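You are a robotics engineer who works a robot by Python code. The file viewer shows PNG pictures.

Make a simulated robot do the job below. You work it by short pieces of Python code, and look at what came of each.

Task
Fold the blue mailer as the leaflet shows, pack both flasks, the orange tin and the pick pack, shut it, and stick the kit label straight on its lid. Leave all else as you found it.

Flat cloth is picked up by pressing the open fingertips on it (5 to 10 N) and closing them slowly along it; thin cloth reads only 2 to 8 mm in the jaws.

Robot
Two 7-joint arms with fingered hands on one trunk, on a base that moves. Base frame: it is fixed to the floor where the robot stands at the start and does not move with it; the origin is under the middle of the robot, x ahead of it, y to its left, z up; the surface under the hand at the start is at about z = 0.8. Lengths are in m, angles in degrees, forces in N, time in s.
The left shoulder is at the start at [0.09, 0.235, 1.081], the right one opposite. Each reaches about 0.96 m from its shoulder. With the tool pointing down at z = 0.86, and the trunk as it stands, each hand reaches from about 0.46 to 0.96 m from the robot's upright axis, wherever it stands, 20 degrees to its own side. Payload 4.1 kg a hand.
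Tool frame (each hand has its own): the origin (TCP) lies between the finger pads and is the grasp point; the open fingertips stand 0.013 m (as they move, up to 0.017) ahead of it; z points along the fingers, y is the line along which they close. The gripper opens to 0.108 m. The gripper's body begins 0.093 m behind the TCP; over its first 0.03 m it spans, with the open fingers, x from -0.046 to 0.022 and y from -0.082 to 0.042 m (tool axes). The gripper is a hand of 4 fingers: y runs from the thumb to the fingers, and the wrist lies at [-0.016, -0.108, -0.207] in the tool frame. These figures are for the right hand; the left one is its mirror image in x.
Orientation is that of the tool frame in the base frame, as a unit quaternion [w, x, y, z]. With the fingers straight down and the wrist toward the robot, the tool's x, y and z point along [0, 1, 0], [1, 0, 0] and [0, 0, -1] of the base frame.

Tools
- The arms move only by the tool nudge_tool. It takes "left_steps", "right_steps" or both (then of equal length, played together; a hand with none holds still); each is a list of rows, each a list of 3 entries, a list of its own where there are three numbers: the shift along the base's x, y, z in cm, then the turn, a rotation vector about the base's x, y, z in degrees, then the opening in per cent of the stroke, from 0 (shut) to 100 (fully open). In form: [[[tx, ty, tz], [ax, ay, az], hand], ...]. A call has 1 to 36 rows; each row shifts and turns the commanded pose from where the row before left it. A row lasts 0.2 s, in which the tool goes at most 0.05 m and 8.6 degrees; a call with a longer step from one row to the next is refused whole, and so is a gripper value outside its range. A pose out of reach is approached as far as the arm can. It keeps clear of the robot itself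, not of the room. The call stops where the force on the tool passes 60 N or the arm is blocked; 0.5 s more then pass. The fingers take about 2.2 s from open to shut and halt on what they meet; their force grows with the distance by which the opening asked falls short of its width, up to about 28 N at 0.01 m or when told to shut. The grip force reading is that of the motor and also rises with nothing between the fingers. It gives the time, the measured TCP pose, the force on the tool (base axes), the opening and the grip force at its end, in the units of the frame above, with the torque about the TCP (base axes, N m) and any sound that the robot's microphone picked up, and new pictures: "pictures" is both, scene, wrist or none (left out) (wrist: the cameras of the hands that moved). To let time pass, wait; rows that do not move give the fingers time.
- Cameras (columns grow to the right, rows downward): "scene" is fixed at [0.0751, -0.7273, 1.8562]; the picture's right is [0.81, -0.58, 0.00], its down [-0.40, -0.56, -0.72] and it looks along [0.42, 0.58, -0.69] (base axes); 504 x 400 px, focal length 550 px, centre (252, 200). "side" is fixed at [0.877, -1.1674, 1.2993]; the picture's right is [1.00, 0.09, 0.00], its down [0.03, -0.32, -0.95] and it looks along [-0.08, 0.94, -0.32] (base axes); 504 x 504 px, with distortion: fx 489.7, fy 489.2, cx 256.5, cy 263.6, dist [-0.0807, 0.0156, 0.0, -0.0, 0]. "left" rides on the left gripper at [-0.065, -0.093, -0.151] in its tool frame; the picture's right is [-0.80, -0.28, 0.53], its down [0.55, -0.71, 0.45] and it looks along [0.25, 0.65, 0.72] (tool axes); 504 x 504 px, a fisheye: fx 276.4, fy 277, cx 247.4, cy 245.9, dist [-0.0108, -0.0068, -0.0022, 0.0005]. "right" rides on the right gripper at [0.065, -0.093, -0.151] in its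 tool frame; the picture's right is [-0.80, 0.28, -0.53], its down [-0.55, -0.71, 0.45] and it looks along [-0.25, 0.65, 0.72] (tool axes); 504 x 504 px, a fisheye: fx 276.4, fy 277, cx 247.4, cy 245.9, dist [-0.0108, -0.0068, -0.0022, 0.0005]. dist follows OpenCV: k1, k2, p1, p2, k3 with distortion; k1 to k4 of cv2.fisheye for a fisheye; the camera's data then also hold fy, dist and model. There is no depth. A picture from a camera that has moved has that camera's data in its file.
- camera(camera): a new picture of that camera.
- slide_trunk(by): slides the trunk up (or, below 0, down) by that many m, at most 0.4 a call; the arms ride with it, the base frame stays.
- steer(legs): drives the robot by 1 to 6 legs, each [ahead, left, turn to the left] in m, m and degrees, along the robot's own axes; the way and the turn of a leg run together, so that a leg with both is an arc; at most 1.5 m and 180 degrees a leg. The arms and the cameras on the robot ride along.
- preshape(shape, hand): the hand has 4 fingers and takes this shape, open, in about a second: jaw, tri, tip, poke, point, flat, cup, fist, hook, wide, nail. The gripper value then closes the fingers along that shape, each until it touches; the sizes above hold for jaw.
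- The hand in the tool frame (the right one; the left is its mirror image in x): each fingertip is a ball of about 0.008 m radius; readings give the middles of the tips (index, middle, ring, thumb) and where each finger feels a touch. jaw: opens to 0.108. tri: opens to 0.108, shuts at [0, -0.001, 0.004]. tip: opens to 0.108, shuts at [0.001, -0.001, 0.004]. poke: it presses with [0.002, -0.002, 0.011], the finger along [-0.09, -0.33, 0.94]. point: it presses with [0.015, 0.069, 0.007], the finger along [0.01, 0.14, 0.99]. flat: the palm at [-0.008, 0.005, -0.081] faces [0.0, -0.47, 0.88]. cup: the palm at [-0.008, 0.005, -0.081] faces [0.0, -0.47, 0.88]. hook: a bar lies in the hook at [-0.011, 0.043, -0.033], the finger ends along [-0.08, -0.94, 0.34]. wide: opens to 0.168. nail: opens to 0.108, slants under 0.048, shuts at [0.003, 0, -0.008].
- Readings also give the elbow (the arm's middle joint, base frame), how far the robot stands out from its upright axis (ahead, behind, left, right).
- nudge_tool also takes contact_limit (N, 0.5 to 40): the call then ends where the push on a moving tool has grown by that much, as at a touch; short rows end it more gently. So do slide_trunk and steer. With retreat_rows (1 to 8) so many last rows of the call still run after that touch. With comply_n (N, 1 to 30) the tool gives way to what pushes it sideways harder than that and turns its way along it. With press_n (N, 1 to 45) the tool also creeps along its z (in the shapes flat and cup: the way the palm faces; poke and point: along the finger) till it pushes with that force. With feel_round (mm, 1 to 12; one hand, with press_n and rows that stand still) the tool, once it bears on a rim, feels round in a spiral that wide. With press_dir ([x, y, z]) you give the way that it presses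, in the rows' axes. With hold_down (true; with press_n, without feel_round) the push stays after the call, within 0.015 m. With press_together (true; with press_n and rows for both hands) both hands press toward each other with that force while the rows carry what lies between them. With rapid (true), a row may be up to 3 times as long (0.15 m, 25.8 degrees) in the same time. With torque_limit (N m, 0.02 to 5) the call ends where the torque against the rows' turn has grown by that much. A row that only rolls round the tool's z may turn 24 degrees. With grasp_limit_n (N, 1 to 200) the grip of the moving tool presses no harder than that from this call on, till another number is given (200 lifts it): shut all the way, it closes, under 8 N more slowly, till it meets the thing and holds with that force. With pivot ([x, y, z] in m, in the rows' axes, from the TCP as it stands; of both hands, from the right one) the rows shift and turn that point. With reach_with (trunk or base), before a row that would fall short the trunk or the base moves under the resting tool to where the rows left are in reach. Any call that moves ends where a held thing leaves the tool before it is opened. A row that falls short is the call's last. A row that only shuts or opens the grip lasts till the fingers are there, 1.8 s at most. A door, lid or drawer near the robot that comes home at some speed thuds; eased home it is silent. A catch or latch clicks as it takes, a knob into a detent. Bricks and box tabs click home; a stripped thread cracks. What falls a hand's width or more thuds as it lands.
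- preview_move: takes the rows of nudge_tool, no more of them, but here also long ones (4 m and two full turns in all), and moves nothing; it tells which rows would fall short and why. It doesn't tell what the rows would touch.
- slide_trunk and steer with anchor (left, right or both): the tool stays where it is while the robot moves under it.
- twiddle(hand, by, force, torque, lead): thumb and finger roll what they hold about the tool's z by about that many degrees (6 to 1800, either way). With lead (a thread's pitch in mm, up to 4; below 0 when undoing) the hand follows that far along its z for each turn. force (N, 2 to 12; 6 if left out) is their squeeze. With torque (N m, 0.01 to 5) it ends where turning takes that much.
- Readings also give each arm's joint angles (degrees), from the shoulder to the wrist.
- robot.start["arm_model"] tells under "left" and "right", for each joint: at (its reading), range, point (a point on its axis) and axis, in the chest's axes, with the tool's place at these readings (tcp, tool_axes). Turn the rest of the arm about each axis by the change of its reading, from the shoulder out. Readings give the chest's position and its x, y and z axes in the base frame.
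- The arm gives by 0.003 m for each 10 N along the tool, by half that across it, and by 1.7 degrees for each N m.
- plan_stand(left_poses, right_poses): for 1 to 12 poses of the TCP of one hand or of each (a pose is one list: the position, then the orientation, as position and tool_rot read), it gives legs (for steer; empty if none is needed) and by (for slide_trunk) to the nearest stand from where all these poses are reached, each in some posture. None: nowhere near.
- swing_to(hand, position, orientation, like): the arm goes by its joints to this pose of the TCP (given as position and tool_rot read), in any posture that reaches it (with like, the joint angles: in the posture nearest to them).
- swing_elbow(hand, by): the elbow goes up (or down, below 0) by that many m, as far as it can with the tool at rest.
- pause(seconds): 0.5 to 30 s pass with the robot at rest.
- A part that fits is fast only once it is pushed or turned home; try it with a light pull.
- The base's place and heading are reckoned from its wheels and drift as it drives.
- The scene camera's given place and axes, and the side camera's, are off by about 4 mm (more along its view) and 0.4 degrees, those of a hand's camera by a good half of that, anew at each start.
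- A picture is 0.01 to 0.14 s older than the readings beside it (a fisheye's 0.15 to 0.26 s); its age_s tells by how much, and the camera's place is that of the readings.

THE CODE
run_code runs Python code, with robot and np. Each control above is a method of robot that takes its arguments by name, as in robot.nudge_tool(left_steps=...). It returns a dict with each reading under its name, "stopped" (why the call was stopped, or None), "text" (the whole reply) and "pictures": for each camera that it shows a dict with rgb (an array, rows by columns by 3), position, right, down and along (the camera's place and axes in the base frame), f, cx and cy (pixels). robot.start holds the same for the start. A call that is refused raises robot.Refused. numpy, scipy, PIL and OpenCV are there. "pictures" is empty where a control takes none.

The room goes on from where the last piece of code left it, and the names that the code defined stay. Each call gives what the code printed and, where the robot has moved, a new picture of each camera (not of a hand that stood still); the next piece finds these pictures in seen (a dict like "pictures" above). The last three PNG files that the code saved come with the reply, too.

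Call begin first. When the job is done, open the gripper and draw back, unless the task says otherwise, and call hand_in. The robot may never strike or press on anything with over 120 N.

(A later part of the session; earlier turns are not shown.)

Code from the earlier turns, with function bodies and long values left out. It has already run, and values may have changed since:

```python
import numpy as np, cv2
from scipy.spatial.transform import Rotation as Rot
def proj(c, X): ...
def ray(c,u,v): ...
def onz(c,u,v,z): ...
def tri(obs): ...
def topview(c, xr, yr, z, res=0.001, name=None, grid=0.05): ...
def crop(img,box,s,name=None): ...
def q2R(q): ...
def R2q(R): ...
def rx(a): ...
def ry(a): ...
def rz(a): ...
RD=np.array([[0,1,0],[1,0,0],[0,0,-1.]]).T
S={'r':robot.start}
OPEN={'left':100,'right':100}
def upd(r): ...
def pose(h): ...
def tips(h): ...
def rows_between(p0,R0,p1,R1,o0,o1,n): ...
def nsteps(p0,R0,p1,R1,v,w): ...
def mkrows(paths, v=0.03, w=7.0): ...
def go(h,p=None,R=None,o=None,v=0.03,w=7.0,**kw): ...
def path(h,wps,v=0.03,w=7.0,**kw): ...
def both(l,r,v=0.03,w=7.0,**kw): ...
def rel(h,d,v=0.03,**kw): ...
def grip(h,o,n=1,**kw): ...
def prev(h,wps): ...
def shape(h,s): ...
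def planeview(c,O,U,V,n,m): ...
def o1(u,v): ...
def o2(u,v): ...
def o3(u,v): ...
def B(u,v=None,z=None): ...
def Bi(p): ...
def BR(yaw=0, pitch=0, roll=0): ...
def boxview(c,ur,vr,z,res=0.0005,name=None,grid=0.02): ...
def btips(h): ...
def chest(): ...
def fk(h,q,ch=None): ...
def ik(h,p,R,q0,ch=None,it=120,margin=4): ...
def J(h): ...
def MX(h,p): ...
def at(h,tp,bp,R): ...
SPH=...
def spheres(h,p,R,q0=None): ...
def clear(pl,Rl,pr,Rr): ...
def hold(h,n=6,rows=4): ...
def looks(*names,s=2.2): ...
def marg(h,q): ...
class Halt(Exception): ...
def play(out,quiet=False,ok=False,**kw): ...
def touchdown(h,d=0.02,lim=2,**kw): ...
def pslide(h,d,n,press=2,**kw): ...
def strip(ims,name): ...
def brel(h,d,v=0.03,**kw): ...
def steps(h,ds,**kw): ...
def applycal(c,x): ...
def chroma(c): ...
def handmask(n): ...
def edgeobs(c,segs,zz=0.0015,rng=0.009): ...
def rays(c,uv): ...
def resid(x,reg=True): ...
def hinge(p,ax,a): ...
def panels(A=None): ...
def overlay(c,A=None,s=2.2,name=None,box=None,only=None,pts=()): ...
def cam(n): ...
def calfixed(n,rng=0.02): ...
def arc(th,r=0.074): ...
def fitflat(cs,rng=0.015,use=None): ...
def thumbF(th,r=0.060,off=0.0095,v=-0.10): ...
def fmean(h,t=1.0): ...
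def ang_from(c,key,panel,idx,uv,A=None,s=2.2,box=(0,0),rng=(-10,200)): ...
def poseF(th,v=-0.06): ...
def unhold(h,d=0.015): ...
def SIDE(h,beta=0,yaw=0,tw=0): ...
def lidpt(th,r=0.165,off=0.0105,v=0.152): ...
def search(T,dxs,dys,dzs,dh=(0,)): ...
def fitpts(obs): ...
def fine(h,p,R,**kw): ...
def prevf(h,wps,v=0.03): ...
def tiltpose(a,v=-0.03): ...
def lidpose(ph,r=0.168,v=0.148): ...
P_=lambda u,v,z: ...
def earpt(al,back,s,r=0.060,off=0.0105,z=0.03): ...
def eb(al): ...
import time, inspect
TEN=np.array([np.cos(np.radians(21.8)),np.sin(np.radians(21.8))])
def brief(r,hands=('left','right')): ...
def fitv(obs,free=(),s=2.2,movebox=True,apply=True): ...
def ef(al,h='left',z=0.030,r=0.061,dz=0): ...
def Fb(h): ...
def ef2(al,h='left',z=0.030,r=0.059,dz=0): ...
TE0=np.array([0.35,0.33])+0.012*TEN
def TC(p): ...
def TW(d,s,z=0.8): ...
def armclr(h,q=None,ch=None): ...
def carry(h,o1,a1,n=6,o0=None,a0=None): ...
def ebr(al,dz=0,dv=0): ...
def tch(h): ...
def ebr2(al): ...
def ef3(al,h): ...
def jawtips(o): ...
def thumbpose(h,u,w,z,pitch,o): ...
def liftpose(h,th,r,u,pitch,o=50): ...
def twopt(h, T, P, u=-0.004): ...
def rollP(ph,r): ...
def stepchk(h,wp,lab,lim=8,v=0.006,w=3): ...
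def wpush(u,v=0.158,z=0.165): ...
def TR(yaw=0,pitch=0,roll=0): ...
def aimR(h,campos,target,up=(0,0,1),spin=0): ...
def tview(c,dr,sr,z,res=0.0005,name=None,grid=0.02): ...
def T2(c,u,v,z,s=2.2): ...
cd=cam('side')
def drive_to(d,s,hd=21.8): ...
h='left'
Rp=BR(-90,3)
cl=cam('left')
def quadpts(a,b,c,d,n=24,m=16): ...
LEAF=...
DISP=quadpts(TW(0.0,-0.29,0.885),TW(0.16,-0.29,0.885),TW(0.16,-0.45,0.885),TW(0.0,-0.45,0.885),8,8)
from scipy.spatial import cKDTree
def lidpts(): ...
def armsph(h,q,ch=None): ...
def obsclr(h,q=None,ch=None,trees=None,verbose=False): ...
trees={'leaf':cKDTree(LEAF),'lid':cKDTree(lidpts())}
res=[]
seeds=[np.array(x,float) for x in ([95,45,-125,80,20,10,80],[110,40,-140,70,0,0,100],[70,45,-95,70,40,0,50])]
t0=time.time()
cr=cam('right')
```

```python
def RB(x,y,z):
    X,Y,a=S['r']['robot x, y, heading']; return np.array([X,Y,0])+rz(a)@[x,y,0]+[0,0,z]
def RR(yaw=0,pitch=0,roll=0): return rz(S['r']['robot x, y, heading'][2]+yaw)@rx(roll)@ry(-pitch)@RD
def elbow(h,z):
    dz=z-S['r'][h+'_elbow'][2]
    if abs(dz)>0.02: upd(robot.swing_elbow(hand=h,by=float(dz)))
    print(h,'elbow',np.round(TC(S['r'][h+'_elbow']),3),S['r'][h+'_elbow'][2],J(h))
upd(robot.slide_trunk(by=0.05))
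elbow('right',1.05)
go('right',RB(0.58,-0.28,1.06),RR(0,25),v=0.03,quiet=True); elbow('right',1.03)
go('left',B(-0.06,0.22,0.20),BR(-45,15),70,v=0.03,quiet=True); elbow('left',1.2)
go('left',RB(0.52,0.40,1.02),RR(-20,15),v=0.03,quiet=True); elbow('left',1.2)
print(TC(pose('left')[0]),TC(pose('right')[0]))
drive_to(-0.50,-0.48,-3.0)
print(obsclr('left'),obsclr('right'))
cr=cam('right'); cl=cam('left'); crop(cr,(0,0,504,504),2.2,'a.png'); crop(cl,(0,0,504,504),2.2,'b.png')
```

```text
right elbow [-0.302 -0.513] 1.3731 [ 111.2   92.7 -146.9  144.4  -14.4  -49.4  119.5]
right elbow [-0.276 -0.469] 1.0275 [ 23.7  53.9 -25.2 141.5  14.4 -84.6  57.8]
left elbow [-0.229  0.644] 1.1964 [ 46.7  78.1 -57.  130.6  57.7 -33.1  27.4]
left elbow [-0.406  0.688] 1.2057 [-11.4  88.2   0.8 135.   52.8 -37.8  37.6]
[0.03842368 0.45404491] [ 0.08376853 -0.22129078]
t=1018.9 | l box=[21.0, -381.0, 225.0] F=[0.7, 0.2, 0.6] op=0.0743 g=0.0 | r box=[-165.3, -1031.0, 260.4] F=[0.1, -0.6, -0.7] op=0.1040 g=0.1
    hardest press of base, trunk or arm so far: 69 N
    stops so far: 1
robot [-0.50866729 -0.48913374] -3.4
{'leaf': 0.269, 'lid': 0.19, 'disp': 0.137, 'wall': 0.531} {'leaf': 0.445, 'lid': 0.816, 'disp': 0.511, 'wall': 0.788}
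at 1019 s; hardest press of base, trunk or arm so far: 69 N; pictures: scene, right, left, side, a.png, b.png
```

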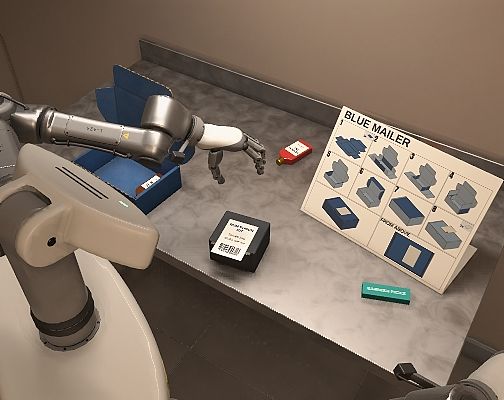

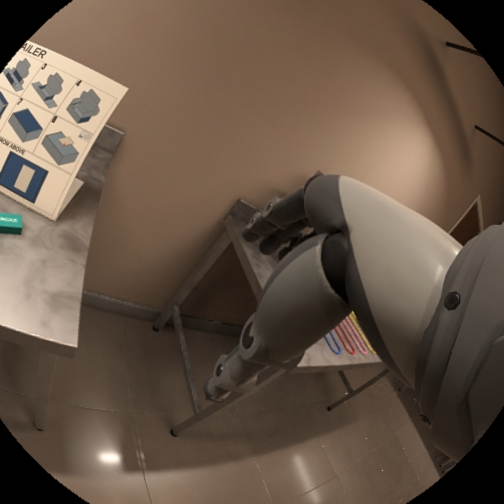

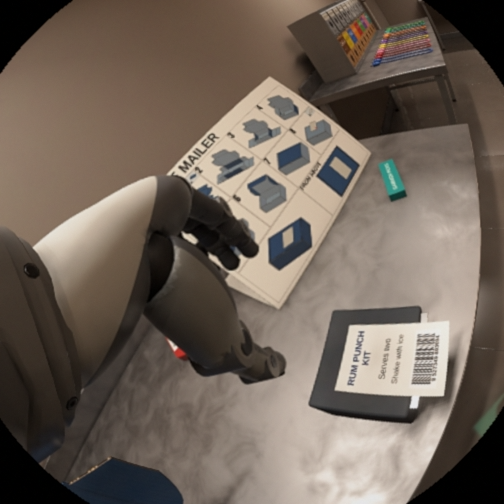

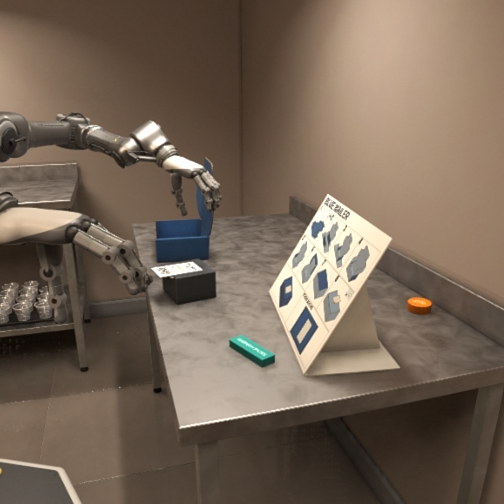

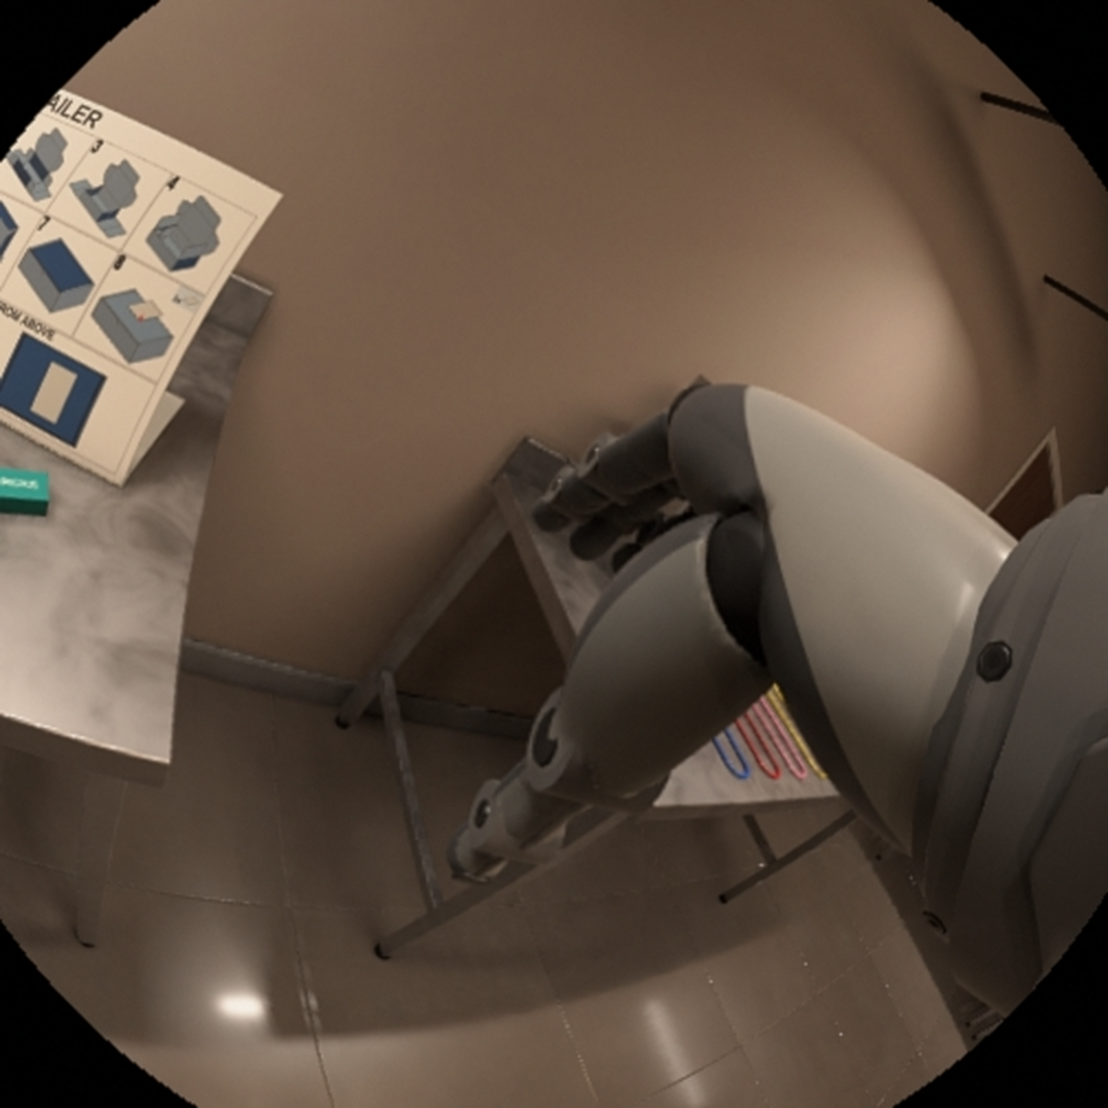

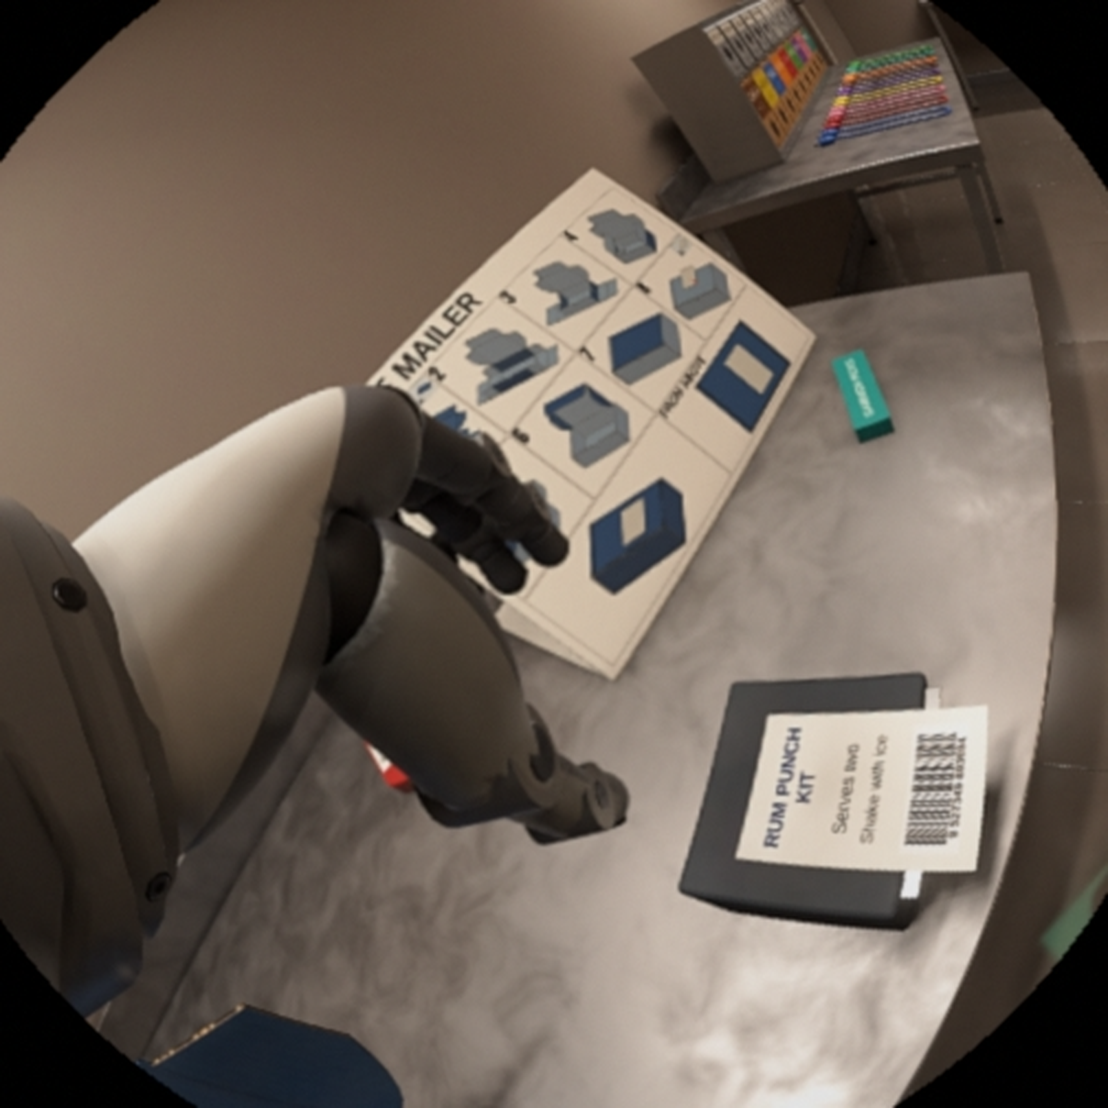

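```python
print('bench legs',T2(cr,383,953,0),T2(cr,342,724,0),'table leg',T2(cr,87,945,0),'corner',T2(cr,168,763,0.8),T2(cl,1028,272,0.8))
print('skirting',T2(cr,182,670,0),T2(cr,330,703,0))
def T3(obs,s=2.2):
    X,e=tri([(c,(u+.5)/s-.5,(v+.5)/s-.5) for c,u,v in obs]); return np.round(np.r_[TC(X),X[2]],3).tolist(),np.round(e,1).tolist()
print('leaf TR',T3([(cr,284,195),(cl,592,168)]),'BR',T3([(cr,122,486),(cl,816,336)]),'BL',T2(cl,613,679,0.8))
print('foot',T2(cr,185,399,0.8))
print('splash top',T3([(cr,273,294),(cd,504*2.2,349*2.2)]) , T2(cr,254,336,0.8))
print('bench corner',T3([(cl,977,143),(cr,655,806)]))
```

```text
bench legs [ 0.059  -1.4892] [ 0.6498 -1.4906] table leg [ 0.0273 -0.8903] corner [-0.0076 -0.9249] [-0.0049 -0.9233]
skirting [ 0.6967 -1.0686] [ 0.7086 -1.463 ]
leaf TR ([0.393, -0.867, 1.065], [[-0.0, -0.1], [0.1, 0.0]]) BR ([0.243, -0.845, 0.804], [[0.1, -0.2], [0.2, 0.1]]) BL [ 0.3125 -0.4299]
foot [ 0.4387 -0.8732]
splash top ([0.621, -0.934, 0.873], [[-1.8, 9.3], [2.5, -15.0]]) [ 0.7085 -0.9358]
bench corner ([0.018, -1.458, 0.774], [[0.7, 0.4], [0.3, -1.1]])
at 1019 s; hardest press of base, trunk or arm so far: 69 N; pictures: none, as the robot has not moved
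```

```python
LEAF=np.vstack([quadpts(TW(0.312,-0.43),TW(0.243,-0.845),TW(0.393,-0.867,1.066),TW(0.458,-0.452,1.066)),
                quadpts(TW(0.505,-0.465),TW(0.439,-0.875),TW(0.35,-0.86,0.99),TW(0.42,-0.455,0.99))])
trees={'leaf':cKDTree(LEAF),'lid':cKDTree(lidpts())}
def TRr(yaw,pitch=0,r=0): return TR(yaw,pitch)@ry(r)
print(np.round(TRr(-60,0,20)@[0.016,-0.108,-0.207]@rz(21.8),3))
res=[]; seeds=[np.array(x,float) for x in ([88,47,-140,69,40,22,70],[70,45,-95,70,40,0,50],[45,45,-60,80,60,0,30])]
for d_ in (-0.14,-0.08):
 for s_ in (-0.35,-0.45):
  for hd in (-20,-35):
   for z_ in (1.22,1.32):
    ch=(TW(d_,s_,z_),rz(21.8+hd))
    for yw,rr in ((-70,0),(-55,-15),(-55,15)):
     for k,sd in enumerate(seeds):
        q,e=ik('left',TW(0.629,-0.65,0.815),TRr(yw,4,rr),sd,ch,it=40)
        if e<0.002:
            o=obsclr('left',q,ch,trees); res.append((min(o['leaf'],o['lid'],o['wall']+0.03),d_,s_,hd,z_,yw,rr,o,np.round(q).tolist(),round(fk('left',q,ch)[2][3][2],2)))
res.sort(key=lambda t:-t[0]); print(len(res))
for r_ in res[:14]: print(r_)
```

```text
[-0.102  0.066  0.2  ]
136
(0.058, -0.08, -0.35, -35, 1.22, -70, 0, {'leaf': 0.058, 'lid': 0.133, 'wall': 0.029}, [78.0, 45.0, -114.0, 80.0, 38.0, -10.0, 68.0], np.float64(1.2))
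(0.058, -0.08, -0.35, -35, 1.22, -70, 0, {'leaf': 0.058, 'lid': 0.125, 'wall': 0.029}, [75.0, 46.0, -107.0, 82.0, 47.0, -15.0, 55.0], np.float64(1.19))
(0.058, -0.08, -0.45, -35, 1.22, -70, 0, {'leaf': 0.058, 'lid': 0.182, 'wall': 0.029}, [71.0, 59.0, -108.0, 92.0, 32.0, -12.0, 64.0], np.float64(1.2))
(0.057, -0.08, -0.45, -35, 1.22, -70, 0, {'leaf': 0.057, 'lid': 0.175, 'wall': 0.029}, [68.0, 60.0, -102.0, 94.0, 40.0, -15.0, 54.0], np.float64(1.19))
(0.056, -0.08, -0.35, -35, 1.22, -70, 0, {'leaf': 0.056, 'lid': 0.089, 'wall': 0.029}, [57.0, 44.0, -73.0, 83.0, 54.0, -35.0, 26.0], np.float64(1.1))
(0.053, -0.08, -0.45, -35, 1.22, -70, 0, {'leaf': 0.053, 'lid': 0.14, 'wall': 0.029}, [50.0, 57.0, -72.0, 95.0, 53.0, -32.0, 26.0], np.float64(1.11))
(0.051, -0.08, -0.45, -35, 1.32, -70, 0, {'leaf': 0.051, 'lid': 0.218, 'wall': 0.029}, [57.0, 51.0, -99.0, 79.0, 30.0, -9.0, 57.0], np.float64(1.21))
(0.05, -0.08, -0.45, -35, 1.32, -70, 0, {'leaf': 0.05, 'lid': 0.213, 'wall': 0.029}, [56.0, 51.0, -95.0, 80.0, 35.0, -12.0, 50.0], np.float64(1.2))
(0.049, -0.08, -0.35, -35, 1.32, -70, 0, {'leaf': 0.049, 'lid': 0.183, 'wall': 0.029}, [66.0, 37.0, -108.0, 66.0, 37.0, -7.0, 61.0], np.float64(1.21))
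(0.048, -0.08, -0.35, -35, 1.32, -70, 0, {'leaf': 0.048, 'lid': 0.178, 'wall': 0.029}, [64.0, 38.0, -103.0, 67.0, 44.0, -10.0, 51.0], np.float64(1.2))
(0.041, -0.08, -0.45, -20, 1.22, -70, 0, {'leaf': 0.041, 'lid': 0.172, 'wall': 0.029}, [84.0, 35.0, -122.0, 77.0, 40.0, -2.0, 66.0], np.float64(1.22))
(0.041, -0.08, -0.45, -20, 1.22, -70, 0, {'leaf': 0.041, 'lid': 0.169, 'wall': 0.029}, [83.0, 35.0, -119.0, 79.0, 51.0, -5.0, 54.0], np.float64(1.21))
(0.041, -0.08, -0.45, -35, 1.32, -70, 0, {'leaf': 0.041, 'lid': 0.183, 'wall': 0.029}, [46.0, 49.0, -75.0, 82.0, 49.0, -23.0, 25.0], np.float64(1.16))
(0.04, -0.08, -0.35, -35, 1.32, -70, 0, {'leaf': 0.04, 'lid': 0.149, 'wall': 0.029}, [53.0, 36.0, -78.0, 69.0, 54.0, -24.0, 23.0], np.float64(1.15))
at 1019 s; hardest press of base, trunk or arm so far: 69 N; pictures: none, as the robot has not moved
```

```python
def simdrive(d,s,hd,n=6):
    cp,cR=chest(); a0=S['r']['robot x, y, heading'][2]; p1=TW(d,s,cp[2]); worst={}
    for t in np.r_[np.linspace(0,1,n),np.linspace(1,2,4)[1:]]:
        ch=(cp+(p1-cp)*min(t,1),rz(a0+(hd-a0)*max(0,t-1)))
        for h in ('left','right'):
            o=obsclr(h,J(h),ch); o['table']=round(armclr(h,J(h),ch),3)
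            for k,v in o.items(): worst[h[0]+k]=min(worst.get(h[0]+k,9),v)
    print({k:float(v) for k,v in worst.items() if v<0.15})
def simpath(h,wps,q=None,ch=None,n=4):
    q=J(h) if q is None else q; p0,R0=fk(h,q,ch)[:2]; tr={'leaf':cKDTree(LEAF),'lid':cKDTree(lidpts()),'disp':cKDTree(DISP)}
    for wp in wps:
        worst={}; rv=Rot.from_matrix(wp[1]@R0.T).as_rotvec()
        for t in np.linspace(0,1,n+1)[1:]:
            q,e=ik(h,p0+(wp[0]-p0)*t,Rot.from_rotvec(rv*t).as_matrix()@R0,q,ch); o=obsclr(h,q,ch,tr)
            for k,v in o.items(): worst[k]=min(worst.get(k,9),v)
        print(worst,round(e,4),np.round(q).astype(int).tolist(),round(fk(h,q,ch)[2][3][2],2)); p0,R0=wp[0],wp[1]
go('left',TW(0.12,-0.27,1.07),TR(-45,15),v=0.03,quiet=True); elbow('left',1.22)
simdrive(-0.22,-0.47,-3.4)
ch=(TW(-0.22,-0.47,chest()[0][2]),rz(-3.4))
simpath('left',[(TW(0.47,-0.29,1.02),TR(-80,8)),(TW(0.50,-0.29,0.92),TR(-103,5)),(TW(0.505,-0.305,0.817),TR(-103,3))],ch=ch)
```

```text
left elbow [-0.251  0.069] 1.221 [-37.7  84.6  37.  133.5  77.7 -40.6  15.5]
{'llid': 0.081}
{'leaf': 0.117, 'lid': 0.054, 'disp': 0.292, 'wall': 0.188} 0.0 [17, 87, -12, 106, 117, -58, -40] 1.21
{'leaf': 0.116, 'lid': -0.029, 'disp': 0.261, 'wall': 0.106} 0.0 [30, 70, -22, 85, 113, -79, -68] 1.13
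{'leaf': 0.104, 'lid': -0.05, 'disp': 0.227, 'wall': 0.103} 0.0 [29, 62, -27, 78, 106, -75, -74] 1.08
at 1020 s; hardest press of base, trunk or arm so far: 69 N; pictures: scene, left, side
```

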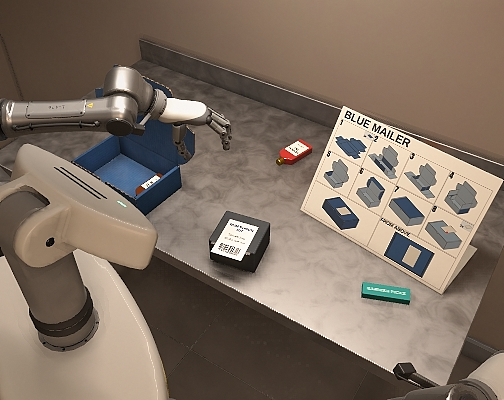

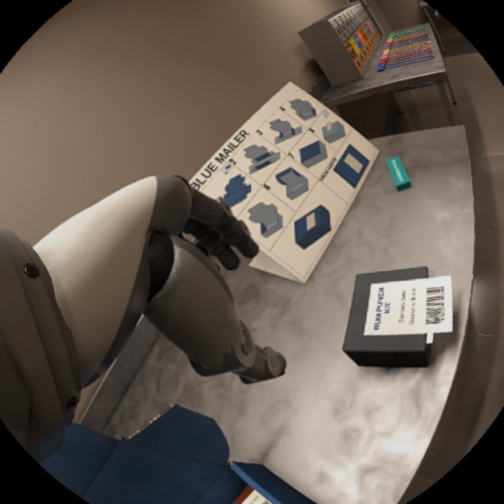

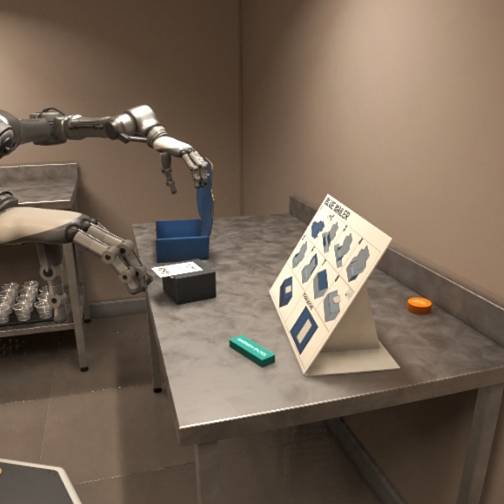

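```python
for (d_,s_) in ((-0.2,-0.47),(-0.18,-0.58)):
    ch=(TW(d_,s_,chest()[0][2]),rz(-3.4)); print(d_,s_)
    for sd in ([95,60,-125,85,20,10,80],[70,70,-90,90,40,0,50],[50,75,-60,95,70,-20,20]):
        q,e=ik('left',TW(0.50,-0.29,0.95),TR(-103,5),np.array(sd,float),ch); print('  elbow',np.round(TC(fk('left',q,ch)[2][3]),2),round(fk('left',q,ch)[2][3][2],2))
        simpath('left',[(TW(0.505,-0.305,0.817),TR(-103,3))],q=q,ch=ch)
```

```text
-0.2 -0.47
  elbow [ 0.28 -0.08] 1.33
{'leaf': 0.104, 'lid': 0.104, 'disp': 0.301, 'wall': 0.103} 0.0 [76, 72, -135, 74, 10, 48, 47] 1.25
  elbow [ 0.28 -0.08] 1.34
{'leaf': 0.104, 'lid': 0.109, 'disp': 0.301, 'wall': 0.103} 0.0 [78, 71, -137, 74, 13, 48, 45] 1.26
  elbow [ 0.25 -0.02] 1.22
{'leaf': 0.104, 'lid': -0.012, 'disp': 0.269, 'wall': 0.103} 0.0 [38, 72, -50, 83, 121, -61, -78] 1.15
-0.18 -0.58
  elbow [ 0.26 -0.14] 1.33
{'leaf': 0.104, 'lid': 0.135, 'disp': 0.301, 'wall': 0.103} 0.0 [73, 79, -138, 71, 11, 56, 38] 1.26
  elbow [ 0.26 -0.14] 1.33
{'leaf': 0.104, 'lid': 0.137, 'disp': 0.301, 'wall': 0.103} 0.0 [73, 79, -139, 71, 12, 56, 38] 1.26
  elbow [ 0.23 -0.09] 1.24
{'leaf': 0.104, 'lid': 0.015, 'disp': 0.253, 'wall': 0.103} 0.0 [28, 79, -44, 79, 128, -66, -90] 1.17
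at 1020 s; hardest press of base, trunk or arm so far: 69 N; pictures: none, as the robot has not moved
```

```python
drive_to(-0.51,-0.56,-3.4)
elbow('left',1.45)
def safego(h,p,R,o=None,v=0.025,w=6,seg=0.06,lim=0.02,**kw):
    p0,R0=pose(h); n=max(1,int(np.ceil(np.linalg.norm(p-p0)/seg)),int(np.ceil(np.degrees(Rot.from_matrix(R@R0.T).magnitude())/22)))
    rv=Rot.from_matrix(R@R0.T).as_rotvec(); o0=OPEN[h]
    for t in np.linspace(0,1,n+1)[1:]:
        go(h,p0+(p-p0)*t,Rot.from_rotvec(rv*t).as_matrix()@R0,None if o is None else o0+(o-o0)*t,v=v,w=w,quiet=True,**kw)
        oc=obsclr(h); oc['table']=round(float(armclr(h)),3)
        if min(oc.values())<lim: print(oc); raise Halt('near')
    print(h,np.round(np.r_[TC(pose(h)[0]),pose(h)[0][2]],4),oc,np.round(J(h)).astype(int).tolist(),S['r'][h+'_elbow'][2])
safego('left',TW(0.17,-0.32,1.03),TR(-95,5),75)
simdrive(-0.19,-0.56,-3.4)
```

```text
t=1021.7 | l box=[6.0, -370.7, 269.4] F=[-0.3, -0.1, 0.3] op=0.0743 g=0.1 | r box=[-163.9, -1101.1, 259.1] F=[-0.2, -0.5, 0.1] op=0.1040 g=0.1
    hardest press of base, trunk or arm so far: 69 N
    stops so far: 1
robot [-0.51031821 -0.56084932] -3.8
left elbow [-0.251 -0.007] 1.2989 [-63.9  93.5  53.1 132.3  76.7 -26.4  20.1]
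left [ 0.1683 -0.3222  1.0306] {'leaf': 0.246, 'lid': 0.121, 'disp': 0.142, 'wall': 0.457, 'table': 0.373} [-62, 125, 42, 86, 165, -60, -89] 1.3771
{'lleaf': 0.082, 'llid': 0.118, 'ldisp': 0.144, 'lwall': 0.139}
at 1027 s; hardest press of base, trunk or arm so far: 69 N; pictures: scene, right, left, side
```

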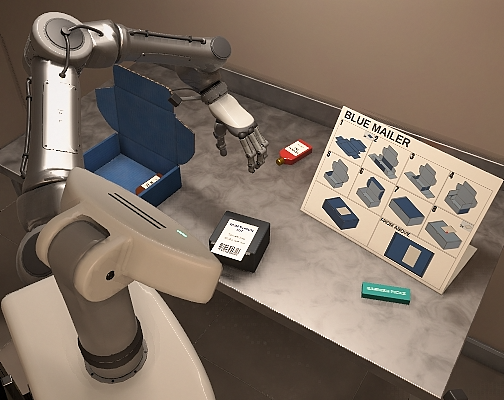

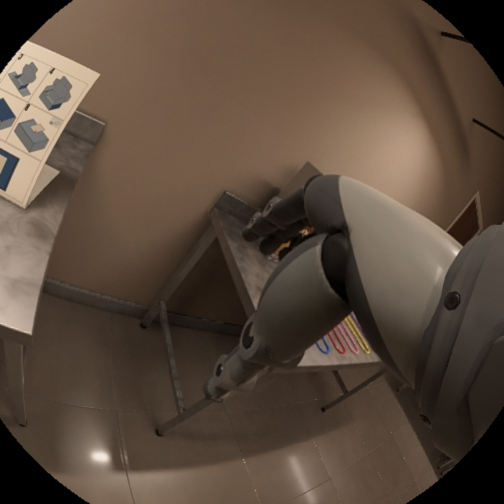

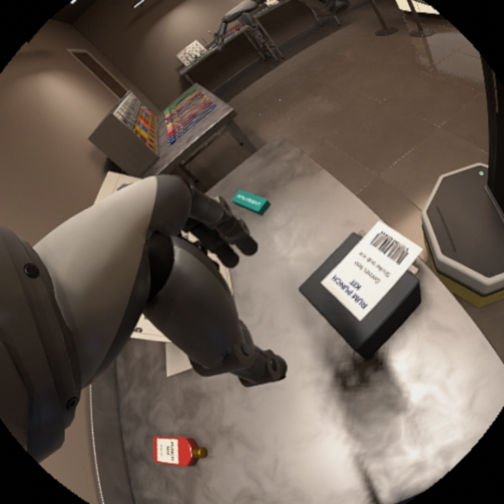

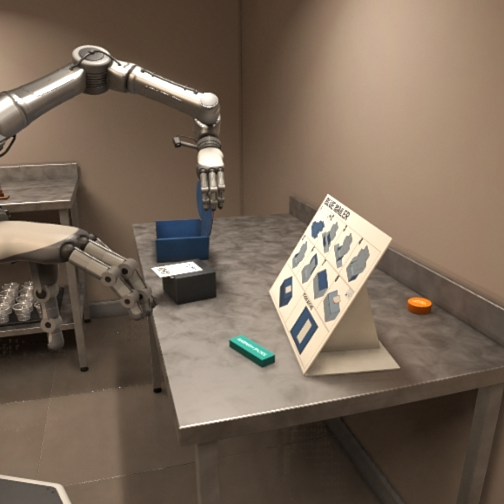

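```python
drive_to(-0.78,-0.56,-3.8)
p,R=pose('left')
q,e=ik('left',p+[0,0,0.02],R,np.array([90,70,-130,80,10,40,55.])); print(np.round(q),e)
r=upd(robot.swing_to(hand='left',position=(p+[0,0,0.02]).tolist(),orientation=[float(x) for x in R2q(R)],like=q.tolist())); brief(r); print(J('left'),r['left_elbow'])
simdrive(-0.19,-0.56,-3.8)
```

```text
t=1028.8 | l box=[-210.8, -374.8, 233.8] F=[-0.2, -0.8, 1.1] op=0.0797 g=0.0 | r box=[-431.7, -1126.6, 260.3] F=[-0.5, -0.8, 0.5] op=0.1040 g=0.0
    hardest press of base, trunk or arm so far: 69 N
    stops so far: 1
robot [-0.77289137 -0.56299127] -4.1
[ 110.   99. -143.   85.  -15.   61.   75.] 4.165587294995821e-06
t=1035.2 | l box=[-209.8, -376.1, 252.8] F=[0.3, 0.0, 0.4] op=0.0797 g=0.0 | r box=[-430.0, -1125.7, 260.6] F=[0.9, 0.0, -0.3] op=0.1040 g=0.1
    hardest press of base, trunk or arm so far: 69 N
    stops so far: 1
[ 106.2  101.2 -135.6   86.5  -18.2   61.6   77.7] [0.0462, 0.1078, 1.3544]
{'lleaf': 0.089, 'llid': 0.14, 'lwall': 0.142}
at 1035 s; hardest press of base, trunk or arm so far: 69 N; pictures: scene, right, left, side
```

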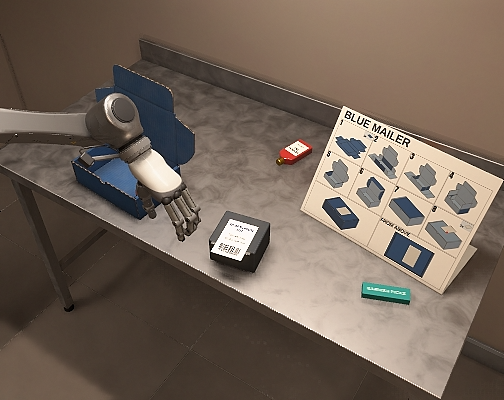

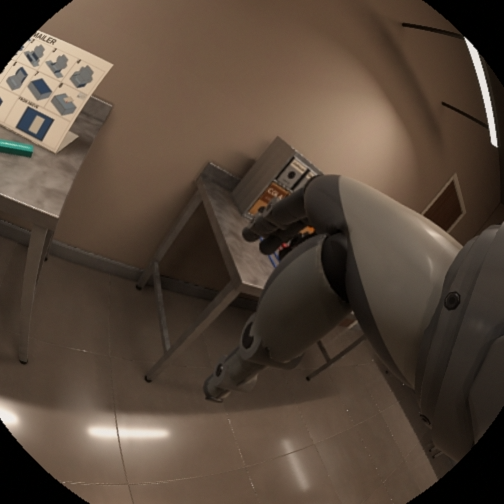

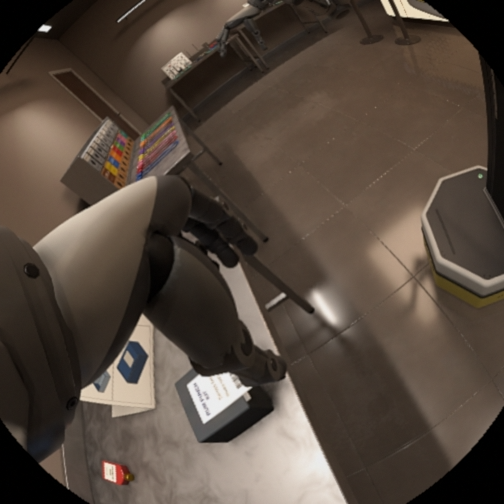

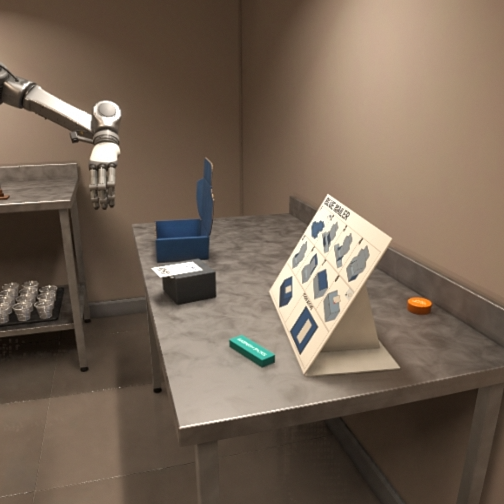

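```python
drive_to(-0.20,-0.54,-4.1)
print(obsclr('left'),obsclr('right'))
safego('left',TW(0.51,-0.27,0.93),TR(-103,4),75)
cl=cam('left'); crop(cl,(0,0,504,504),2.2,'a.png'); tview(cl,(0.40,0.60),(-0.40,-0.20),0.826,0.00025,'b.png')
```

```text
t=1038.9 | l box=[343.9, -318.4, 252.2] F=[0.3, -0.4, -0.4] op=0.0797 g=0.2 | r box=[113.9, -1065.2, 260.6] F=[0.5, 0.4, -0.1] op=0.1040 g=0.0
    hardest press of base, trunk or arm so far: 69 N
    stops so far: 1
robot [-0.22078264 -0.53653468] -4.8
{'leaf': 0.097, 'lid': 0.165, 'disp': 0.331, 'wall': 0.166} {'leaf': 0.252, 'lid': 0.762, 'disp': 0.513, 'wall': 0.512}
left [ 0.5101 -0.2697  0.9321] {'leaf': 0.143, 'lid': 0.122, 'disp': 0.315, 'wall': 0.099, 'table': 0.28} [76, 87, -122, 66, -7, 68, 56] 1.2909
at 1042 s; hardest press of base, trunk or arm so far: 69 N; pictures: scene, right, left, side, a.png, b.png
```

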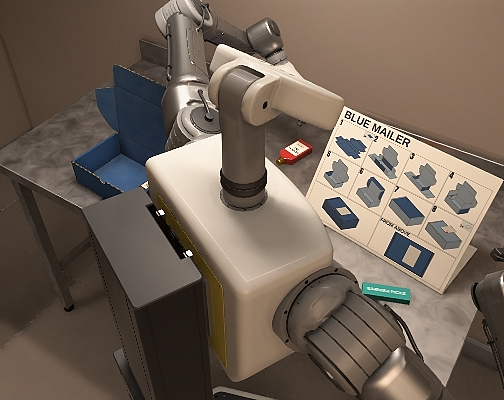

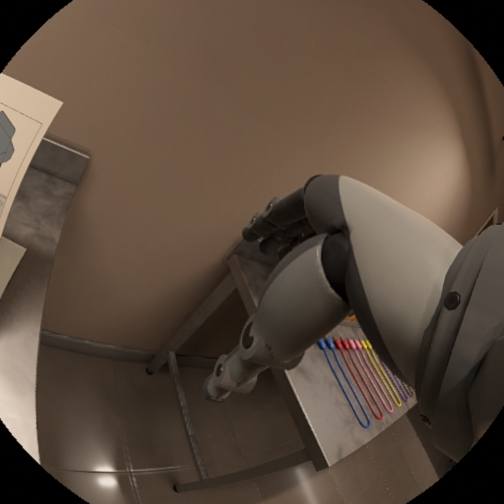

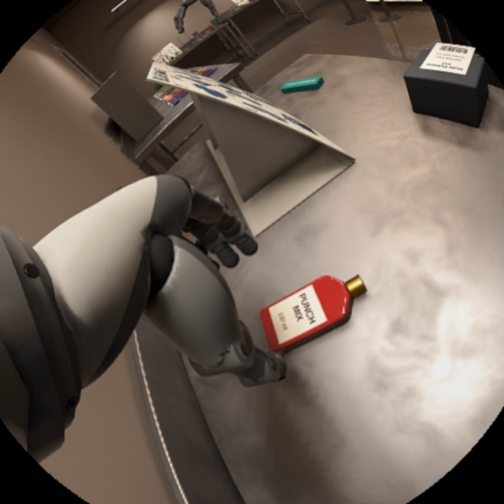

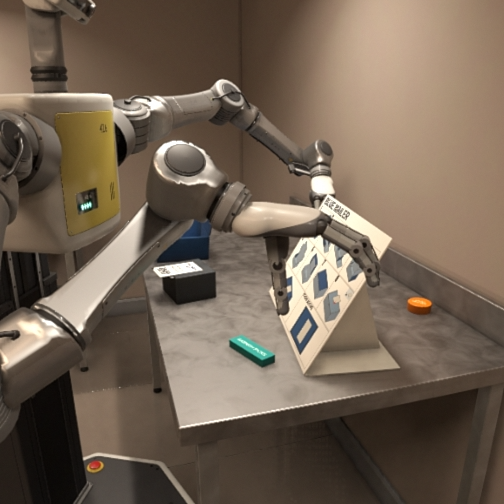

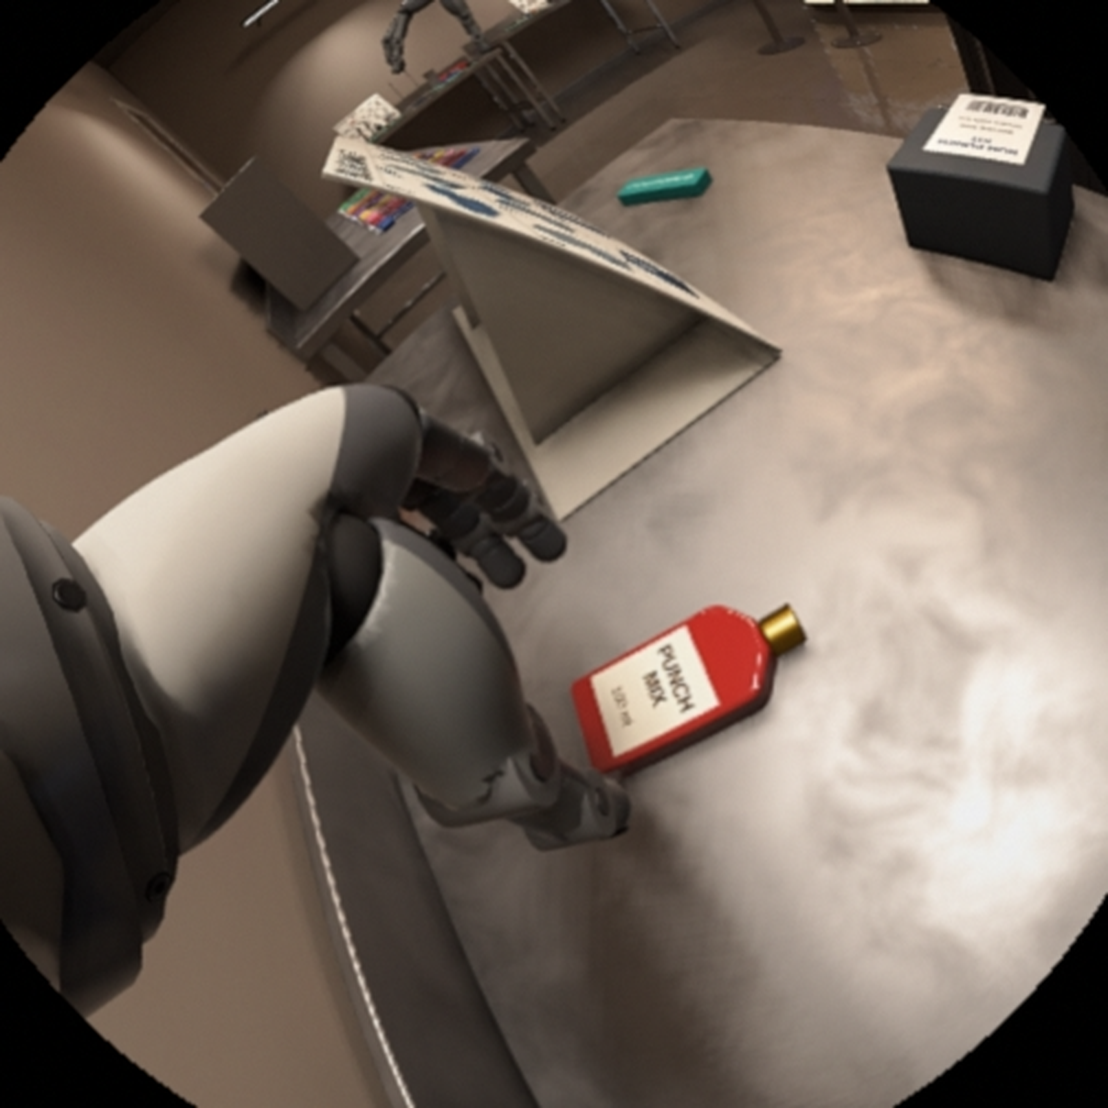

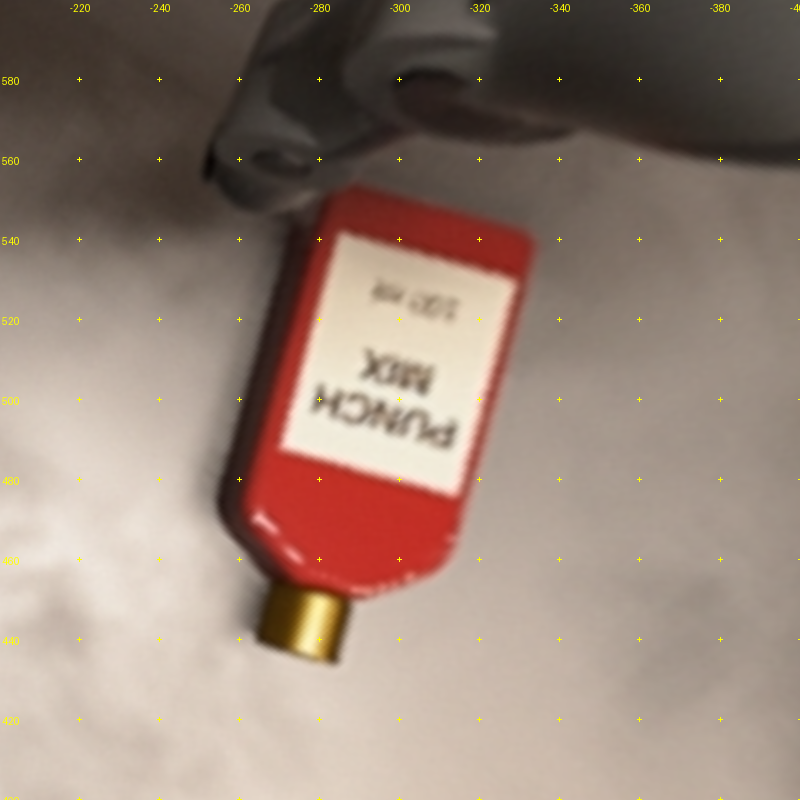

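```python
import inspect
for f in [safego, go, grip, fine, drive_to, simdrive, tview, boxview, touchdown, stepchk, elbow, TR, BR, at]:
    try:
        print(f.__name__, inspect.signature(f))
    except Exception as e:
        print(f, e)
p,R=pose('left')[:2]
print(TC(p), p, R)
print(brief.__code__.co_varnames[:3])
```

```text
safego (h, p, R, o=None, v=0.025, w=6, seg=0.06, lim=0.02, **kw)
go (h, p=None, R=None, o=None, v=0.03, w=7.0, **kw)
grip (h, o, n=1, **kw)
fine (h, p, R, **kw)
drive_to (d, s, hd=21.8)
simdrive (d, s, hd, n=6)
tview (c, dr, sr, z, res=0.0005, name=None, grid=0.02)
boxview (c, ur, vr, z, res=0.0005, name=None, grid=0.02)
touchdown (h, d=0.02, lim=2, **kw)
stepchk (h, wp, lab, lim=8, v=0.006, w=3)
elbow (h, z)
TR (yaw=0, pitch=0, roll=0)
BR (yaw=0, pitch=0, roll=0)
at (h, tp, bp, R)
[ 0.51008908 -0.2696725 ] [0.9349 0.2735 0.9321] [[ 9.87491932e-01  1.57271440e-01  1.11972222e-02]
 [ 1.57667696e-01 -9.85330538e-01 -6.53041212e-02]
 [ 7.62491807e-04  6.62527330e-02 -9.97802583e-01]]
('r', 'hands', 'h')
at 1042 s; hardest press of base, trunk or arm so far: 69 N; pictures: none, as the robot has not moved
```

```python
c=cam('left')
tview(c,(0.38,0.62),(-0.42,-0.18),0.82,res=0.0004,name='t.png')
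from PIL import Image
Image.fromarray(c['rgb']).resize((1008,1008),Image.LANCZOS).save('l.png')
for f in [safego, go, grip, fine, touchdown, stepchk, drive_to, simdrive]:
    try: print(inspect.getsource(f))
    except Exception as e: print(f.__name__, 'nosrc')
```

```text
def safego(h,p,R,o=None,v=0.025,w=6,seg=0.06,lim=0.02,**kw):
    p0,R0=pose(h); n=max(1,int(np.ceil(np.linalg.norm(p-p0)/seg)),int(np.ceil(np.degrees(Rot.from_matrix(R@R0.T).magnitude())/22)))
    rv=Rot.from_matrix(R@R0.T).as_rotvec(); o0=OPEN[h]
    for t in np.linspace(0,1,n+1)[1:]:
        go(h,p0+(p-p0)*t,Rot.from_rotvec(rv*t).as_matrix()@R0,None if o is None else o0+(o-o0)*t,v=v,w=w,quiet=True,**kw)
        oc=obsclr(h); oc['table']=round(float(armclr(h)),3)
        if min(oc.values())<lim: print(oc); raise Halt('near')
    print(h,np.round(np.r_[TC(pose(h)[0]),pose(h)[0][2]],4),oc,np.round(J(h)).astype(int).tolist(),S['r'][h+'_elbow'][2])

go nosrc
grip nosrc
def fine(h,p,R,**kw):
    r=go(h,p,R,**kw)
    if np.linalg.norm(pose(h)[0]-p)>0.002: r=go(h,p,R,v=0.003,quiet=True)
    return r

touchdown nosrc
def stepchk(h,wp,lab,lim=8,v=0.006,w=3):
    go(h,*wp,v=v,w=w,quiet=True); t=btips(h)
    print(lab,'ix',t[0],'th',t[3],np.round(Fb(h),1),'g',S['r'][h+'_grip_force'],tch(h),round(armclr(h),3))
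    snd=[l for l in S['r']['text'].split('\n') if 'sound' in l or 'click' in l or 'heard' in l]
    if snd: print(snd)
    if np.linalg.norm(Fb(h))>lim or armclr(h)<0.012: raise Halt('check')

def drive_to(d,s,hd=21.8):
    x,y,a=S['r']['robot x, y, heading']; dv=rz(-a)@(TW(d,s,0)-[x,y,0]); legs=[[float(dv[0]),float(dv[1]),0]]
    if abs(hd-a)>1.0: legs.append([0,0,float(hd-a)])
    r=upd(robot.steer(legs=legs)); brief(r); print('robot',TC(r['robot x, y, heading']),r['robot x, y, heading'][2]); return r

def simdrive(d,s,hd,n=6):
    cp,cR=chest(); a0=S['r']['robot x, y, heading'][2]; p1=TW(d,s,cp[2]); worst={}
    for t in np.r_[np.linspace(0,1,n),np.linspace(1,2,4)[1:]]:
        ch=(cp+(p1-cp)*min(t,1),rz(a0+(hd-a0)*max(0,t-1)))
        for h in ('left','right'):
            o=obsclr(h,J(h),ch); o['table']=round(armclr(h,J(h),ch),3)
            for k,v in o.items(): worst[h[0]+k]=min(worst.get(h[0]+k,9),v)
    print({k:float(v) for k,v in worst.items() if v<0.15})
at 1042 s; hardest press of base, trunk or arm so far: 69 N; pictures: t.png, l.png
```

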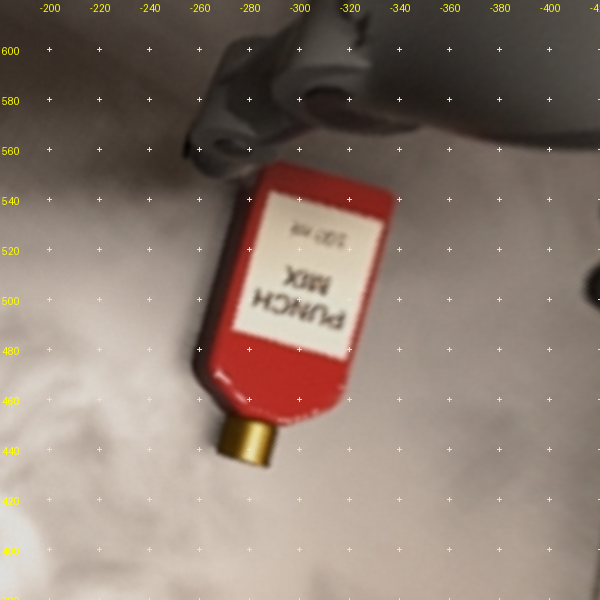

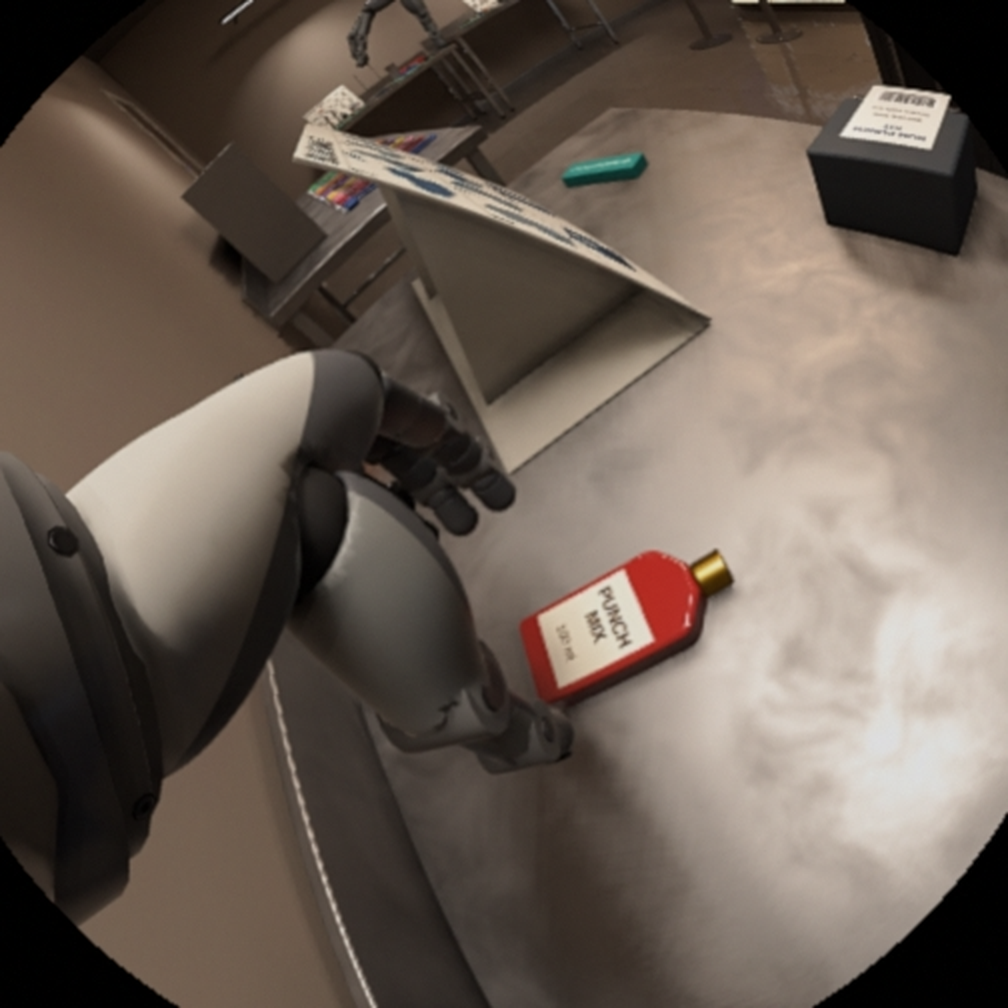

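```python
h='left'
safego(h,TW(0.496,-0.2965,0.865),TR(-105,3),72)
c=cam('left'); tview(c,(0.38,0.62),(-0.42,-0.18),0.825,res=0.0004,name='t.png')
print([np.round(np.r_[TC(t),t[2]],4) for t in btips(h)] if False else '')
print(np.round([np.r_[TC(t),t[2]] for t in tips(h)],4))
```

```text
left [ 0.4959 -0.2992  0.866 ] {'leaf': 0.109, 'lid': 0.104, 'disp': 0.306, 'wall': 0.111, 'table': 0.216} [70, 83, -120, 69, -6, 60, 53] 1.2603

[[ 0.4744 -0.3423  0.8641]
 [ 0.4941 -0.3475  0.8637]
 [ 0.5093 -0.3521  0.8686]
 [ 0.5128 -0.2557  0.8615]]
at 1044 s; hardest press of base, trunk or arm so far: 69 N; pictures: scene, left, side, t.png
```

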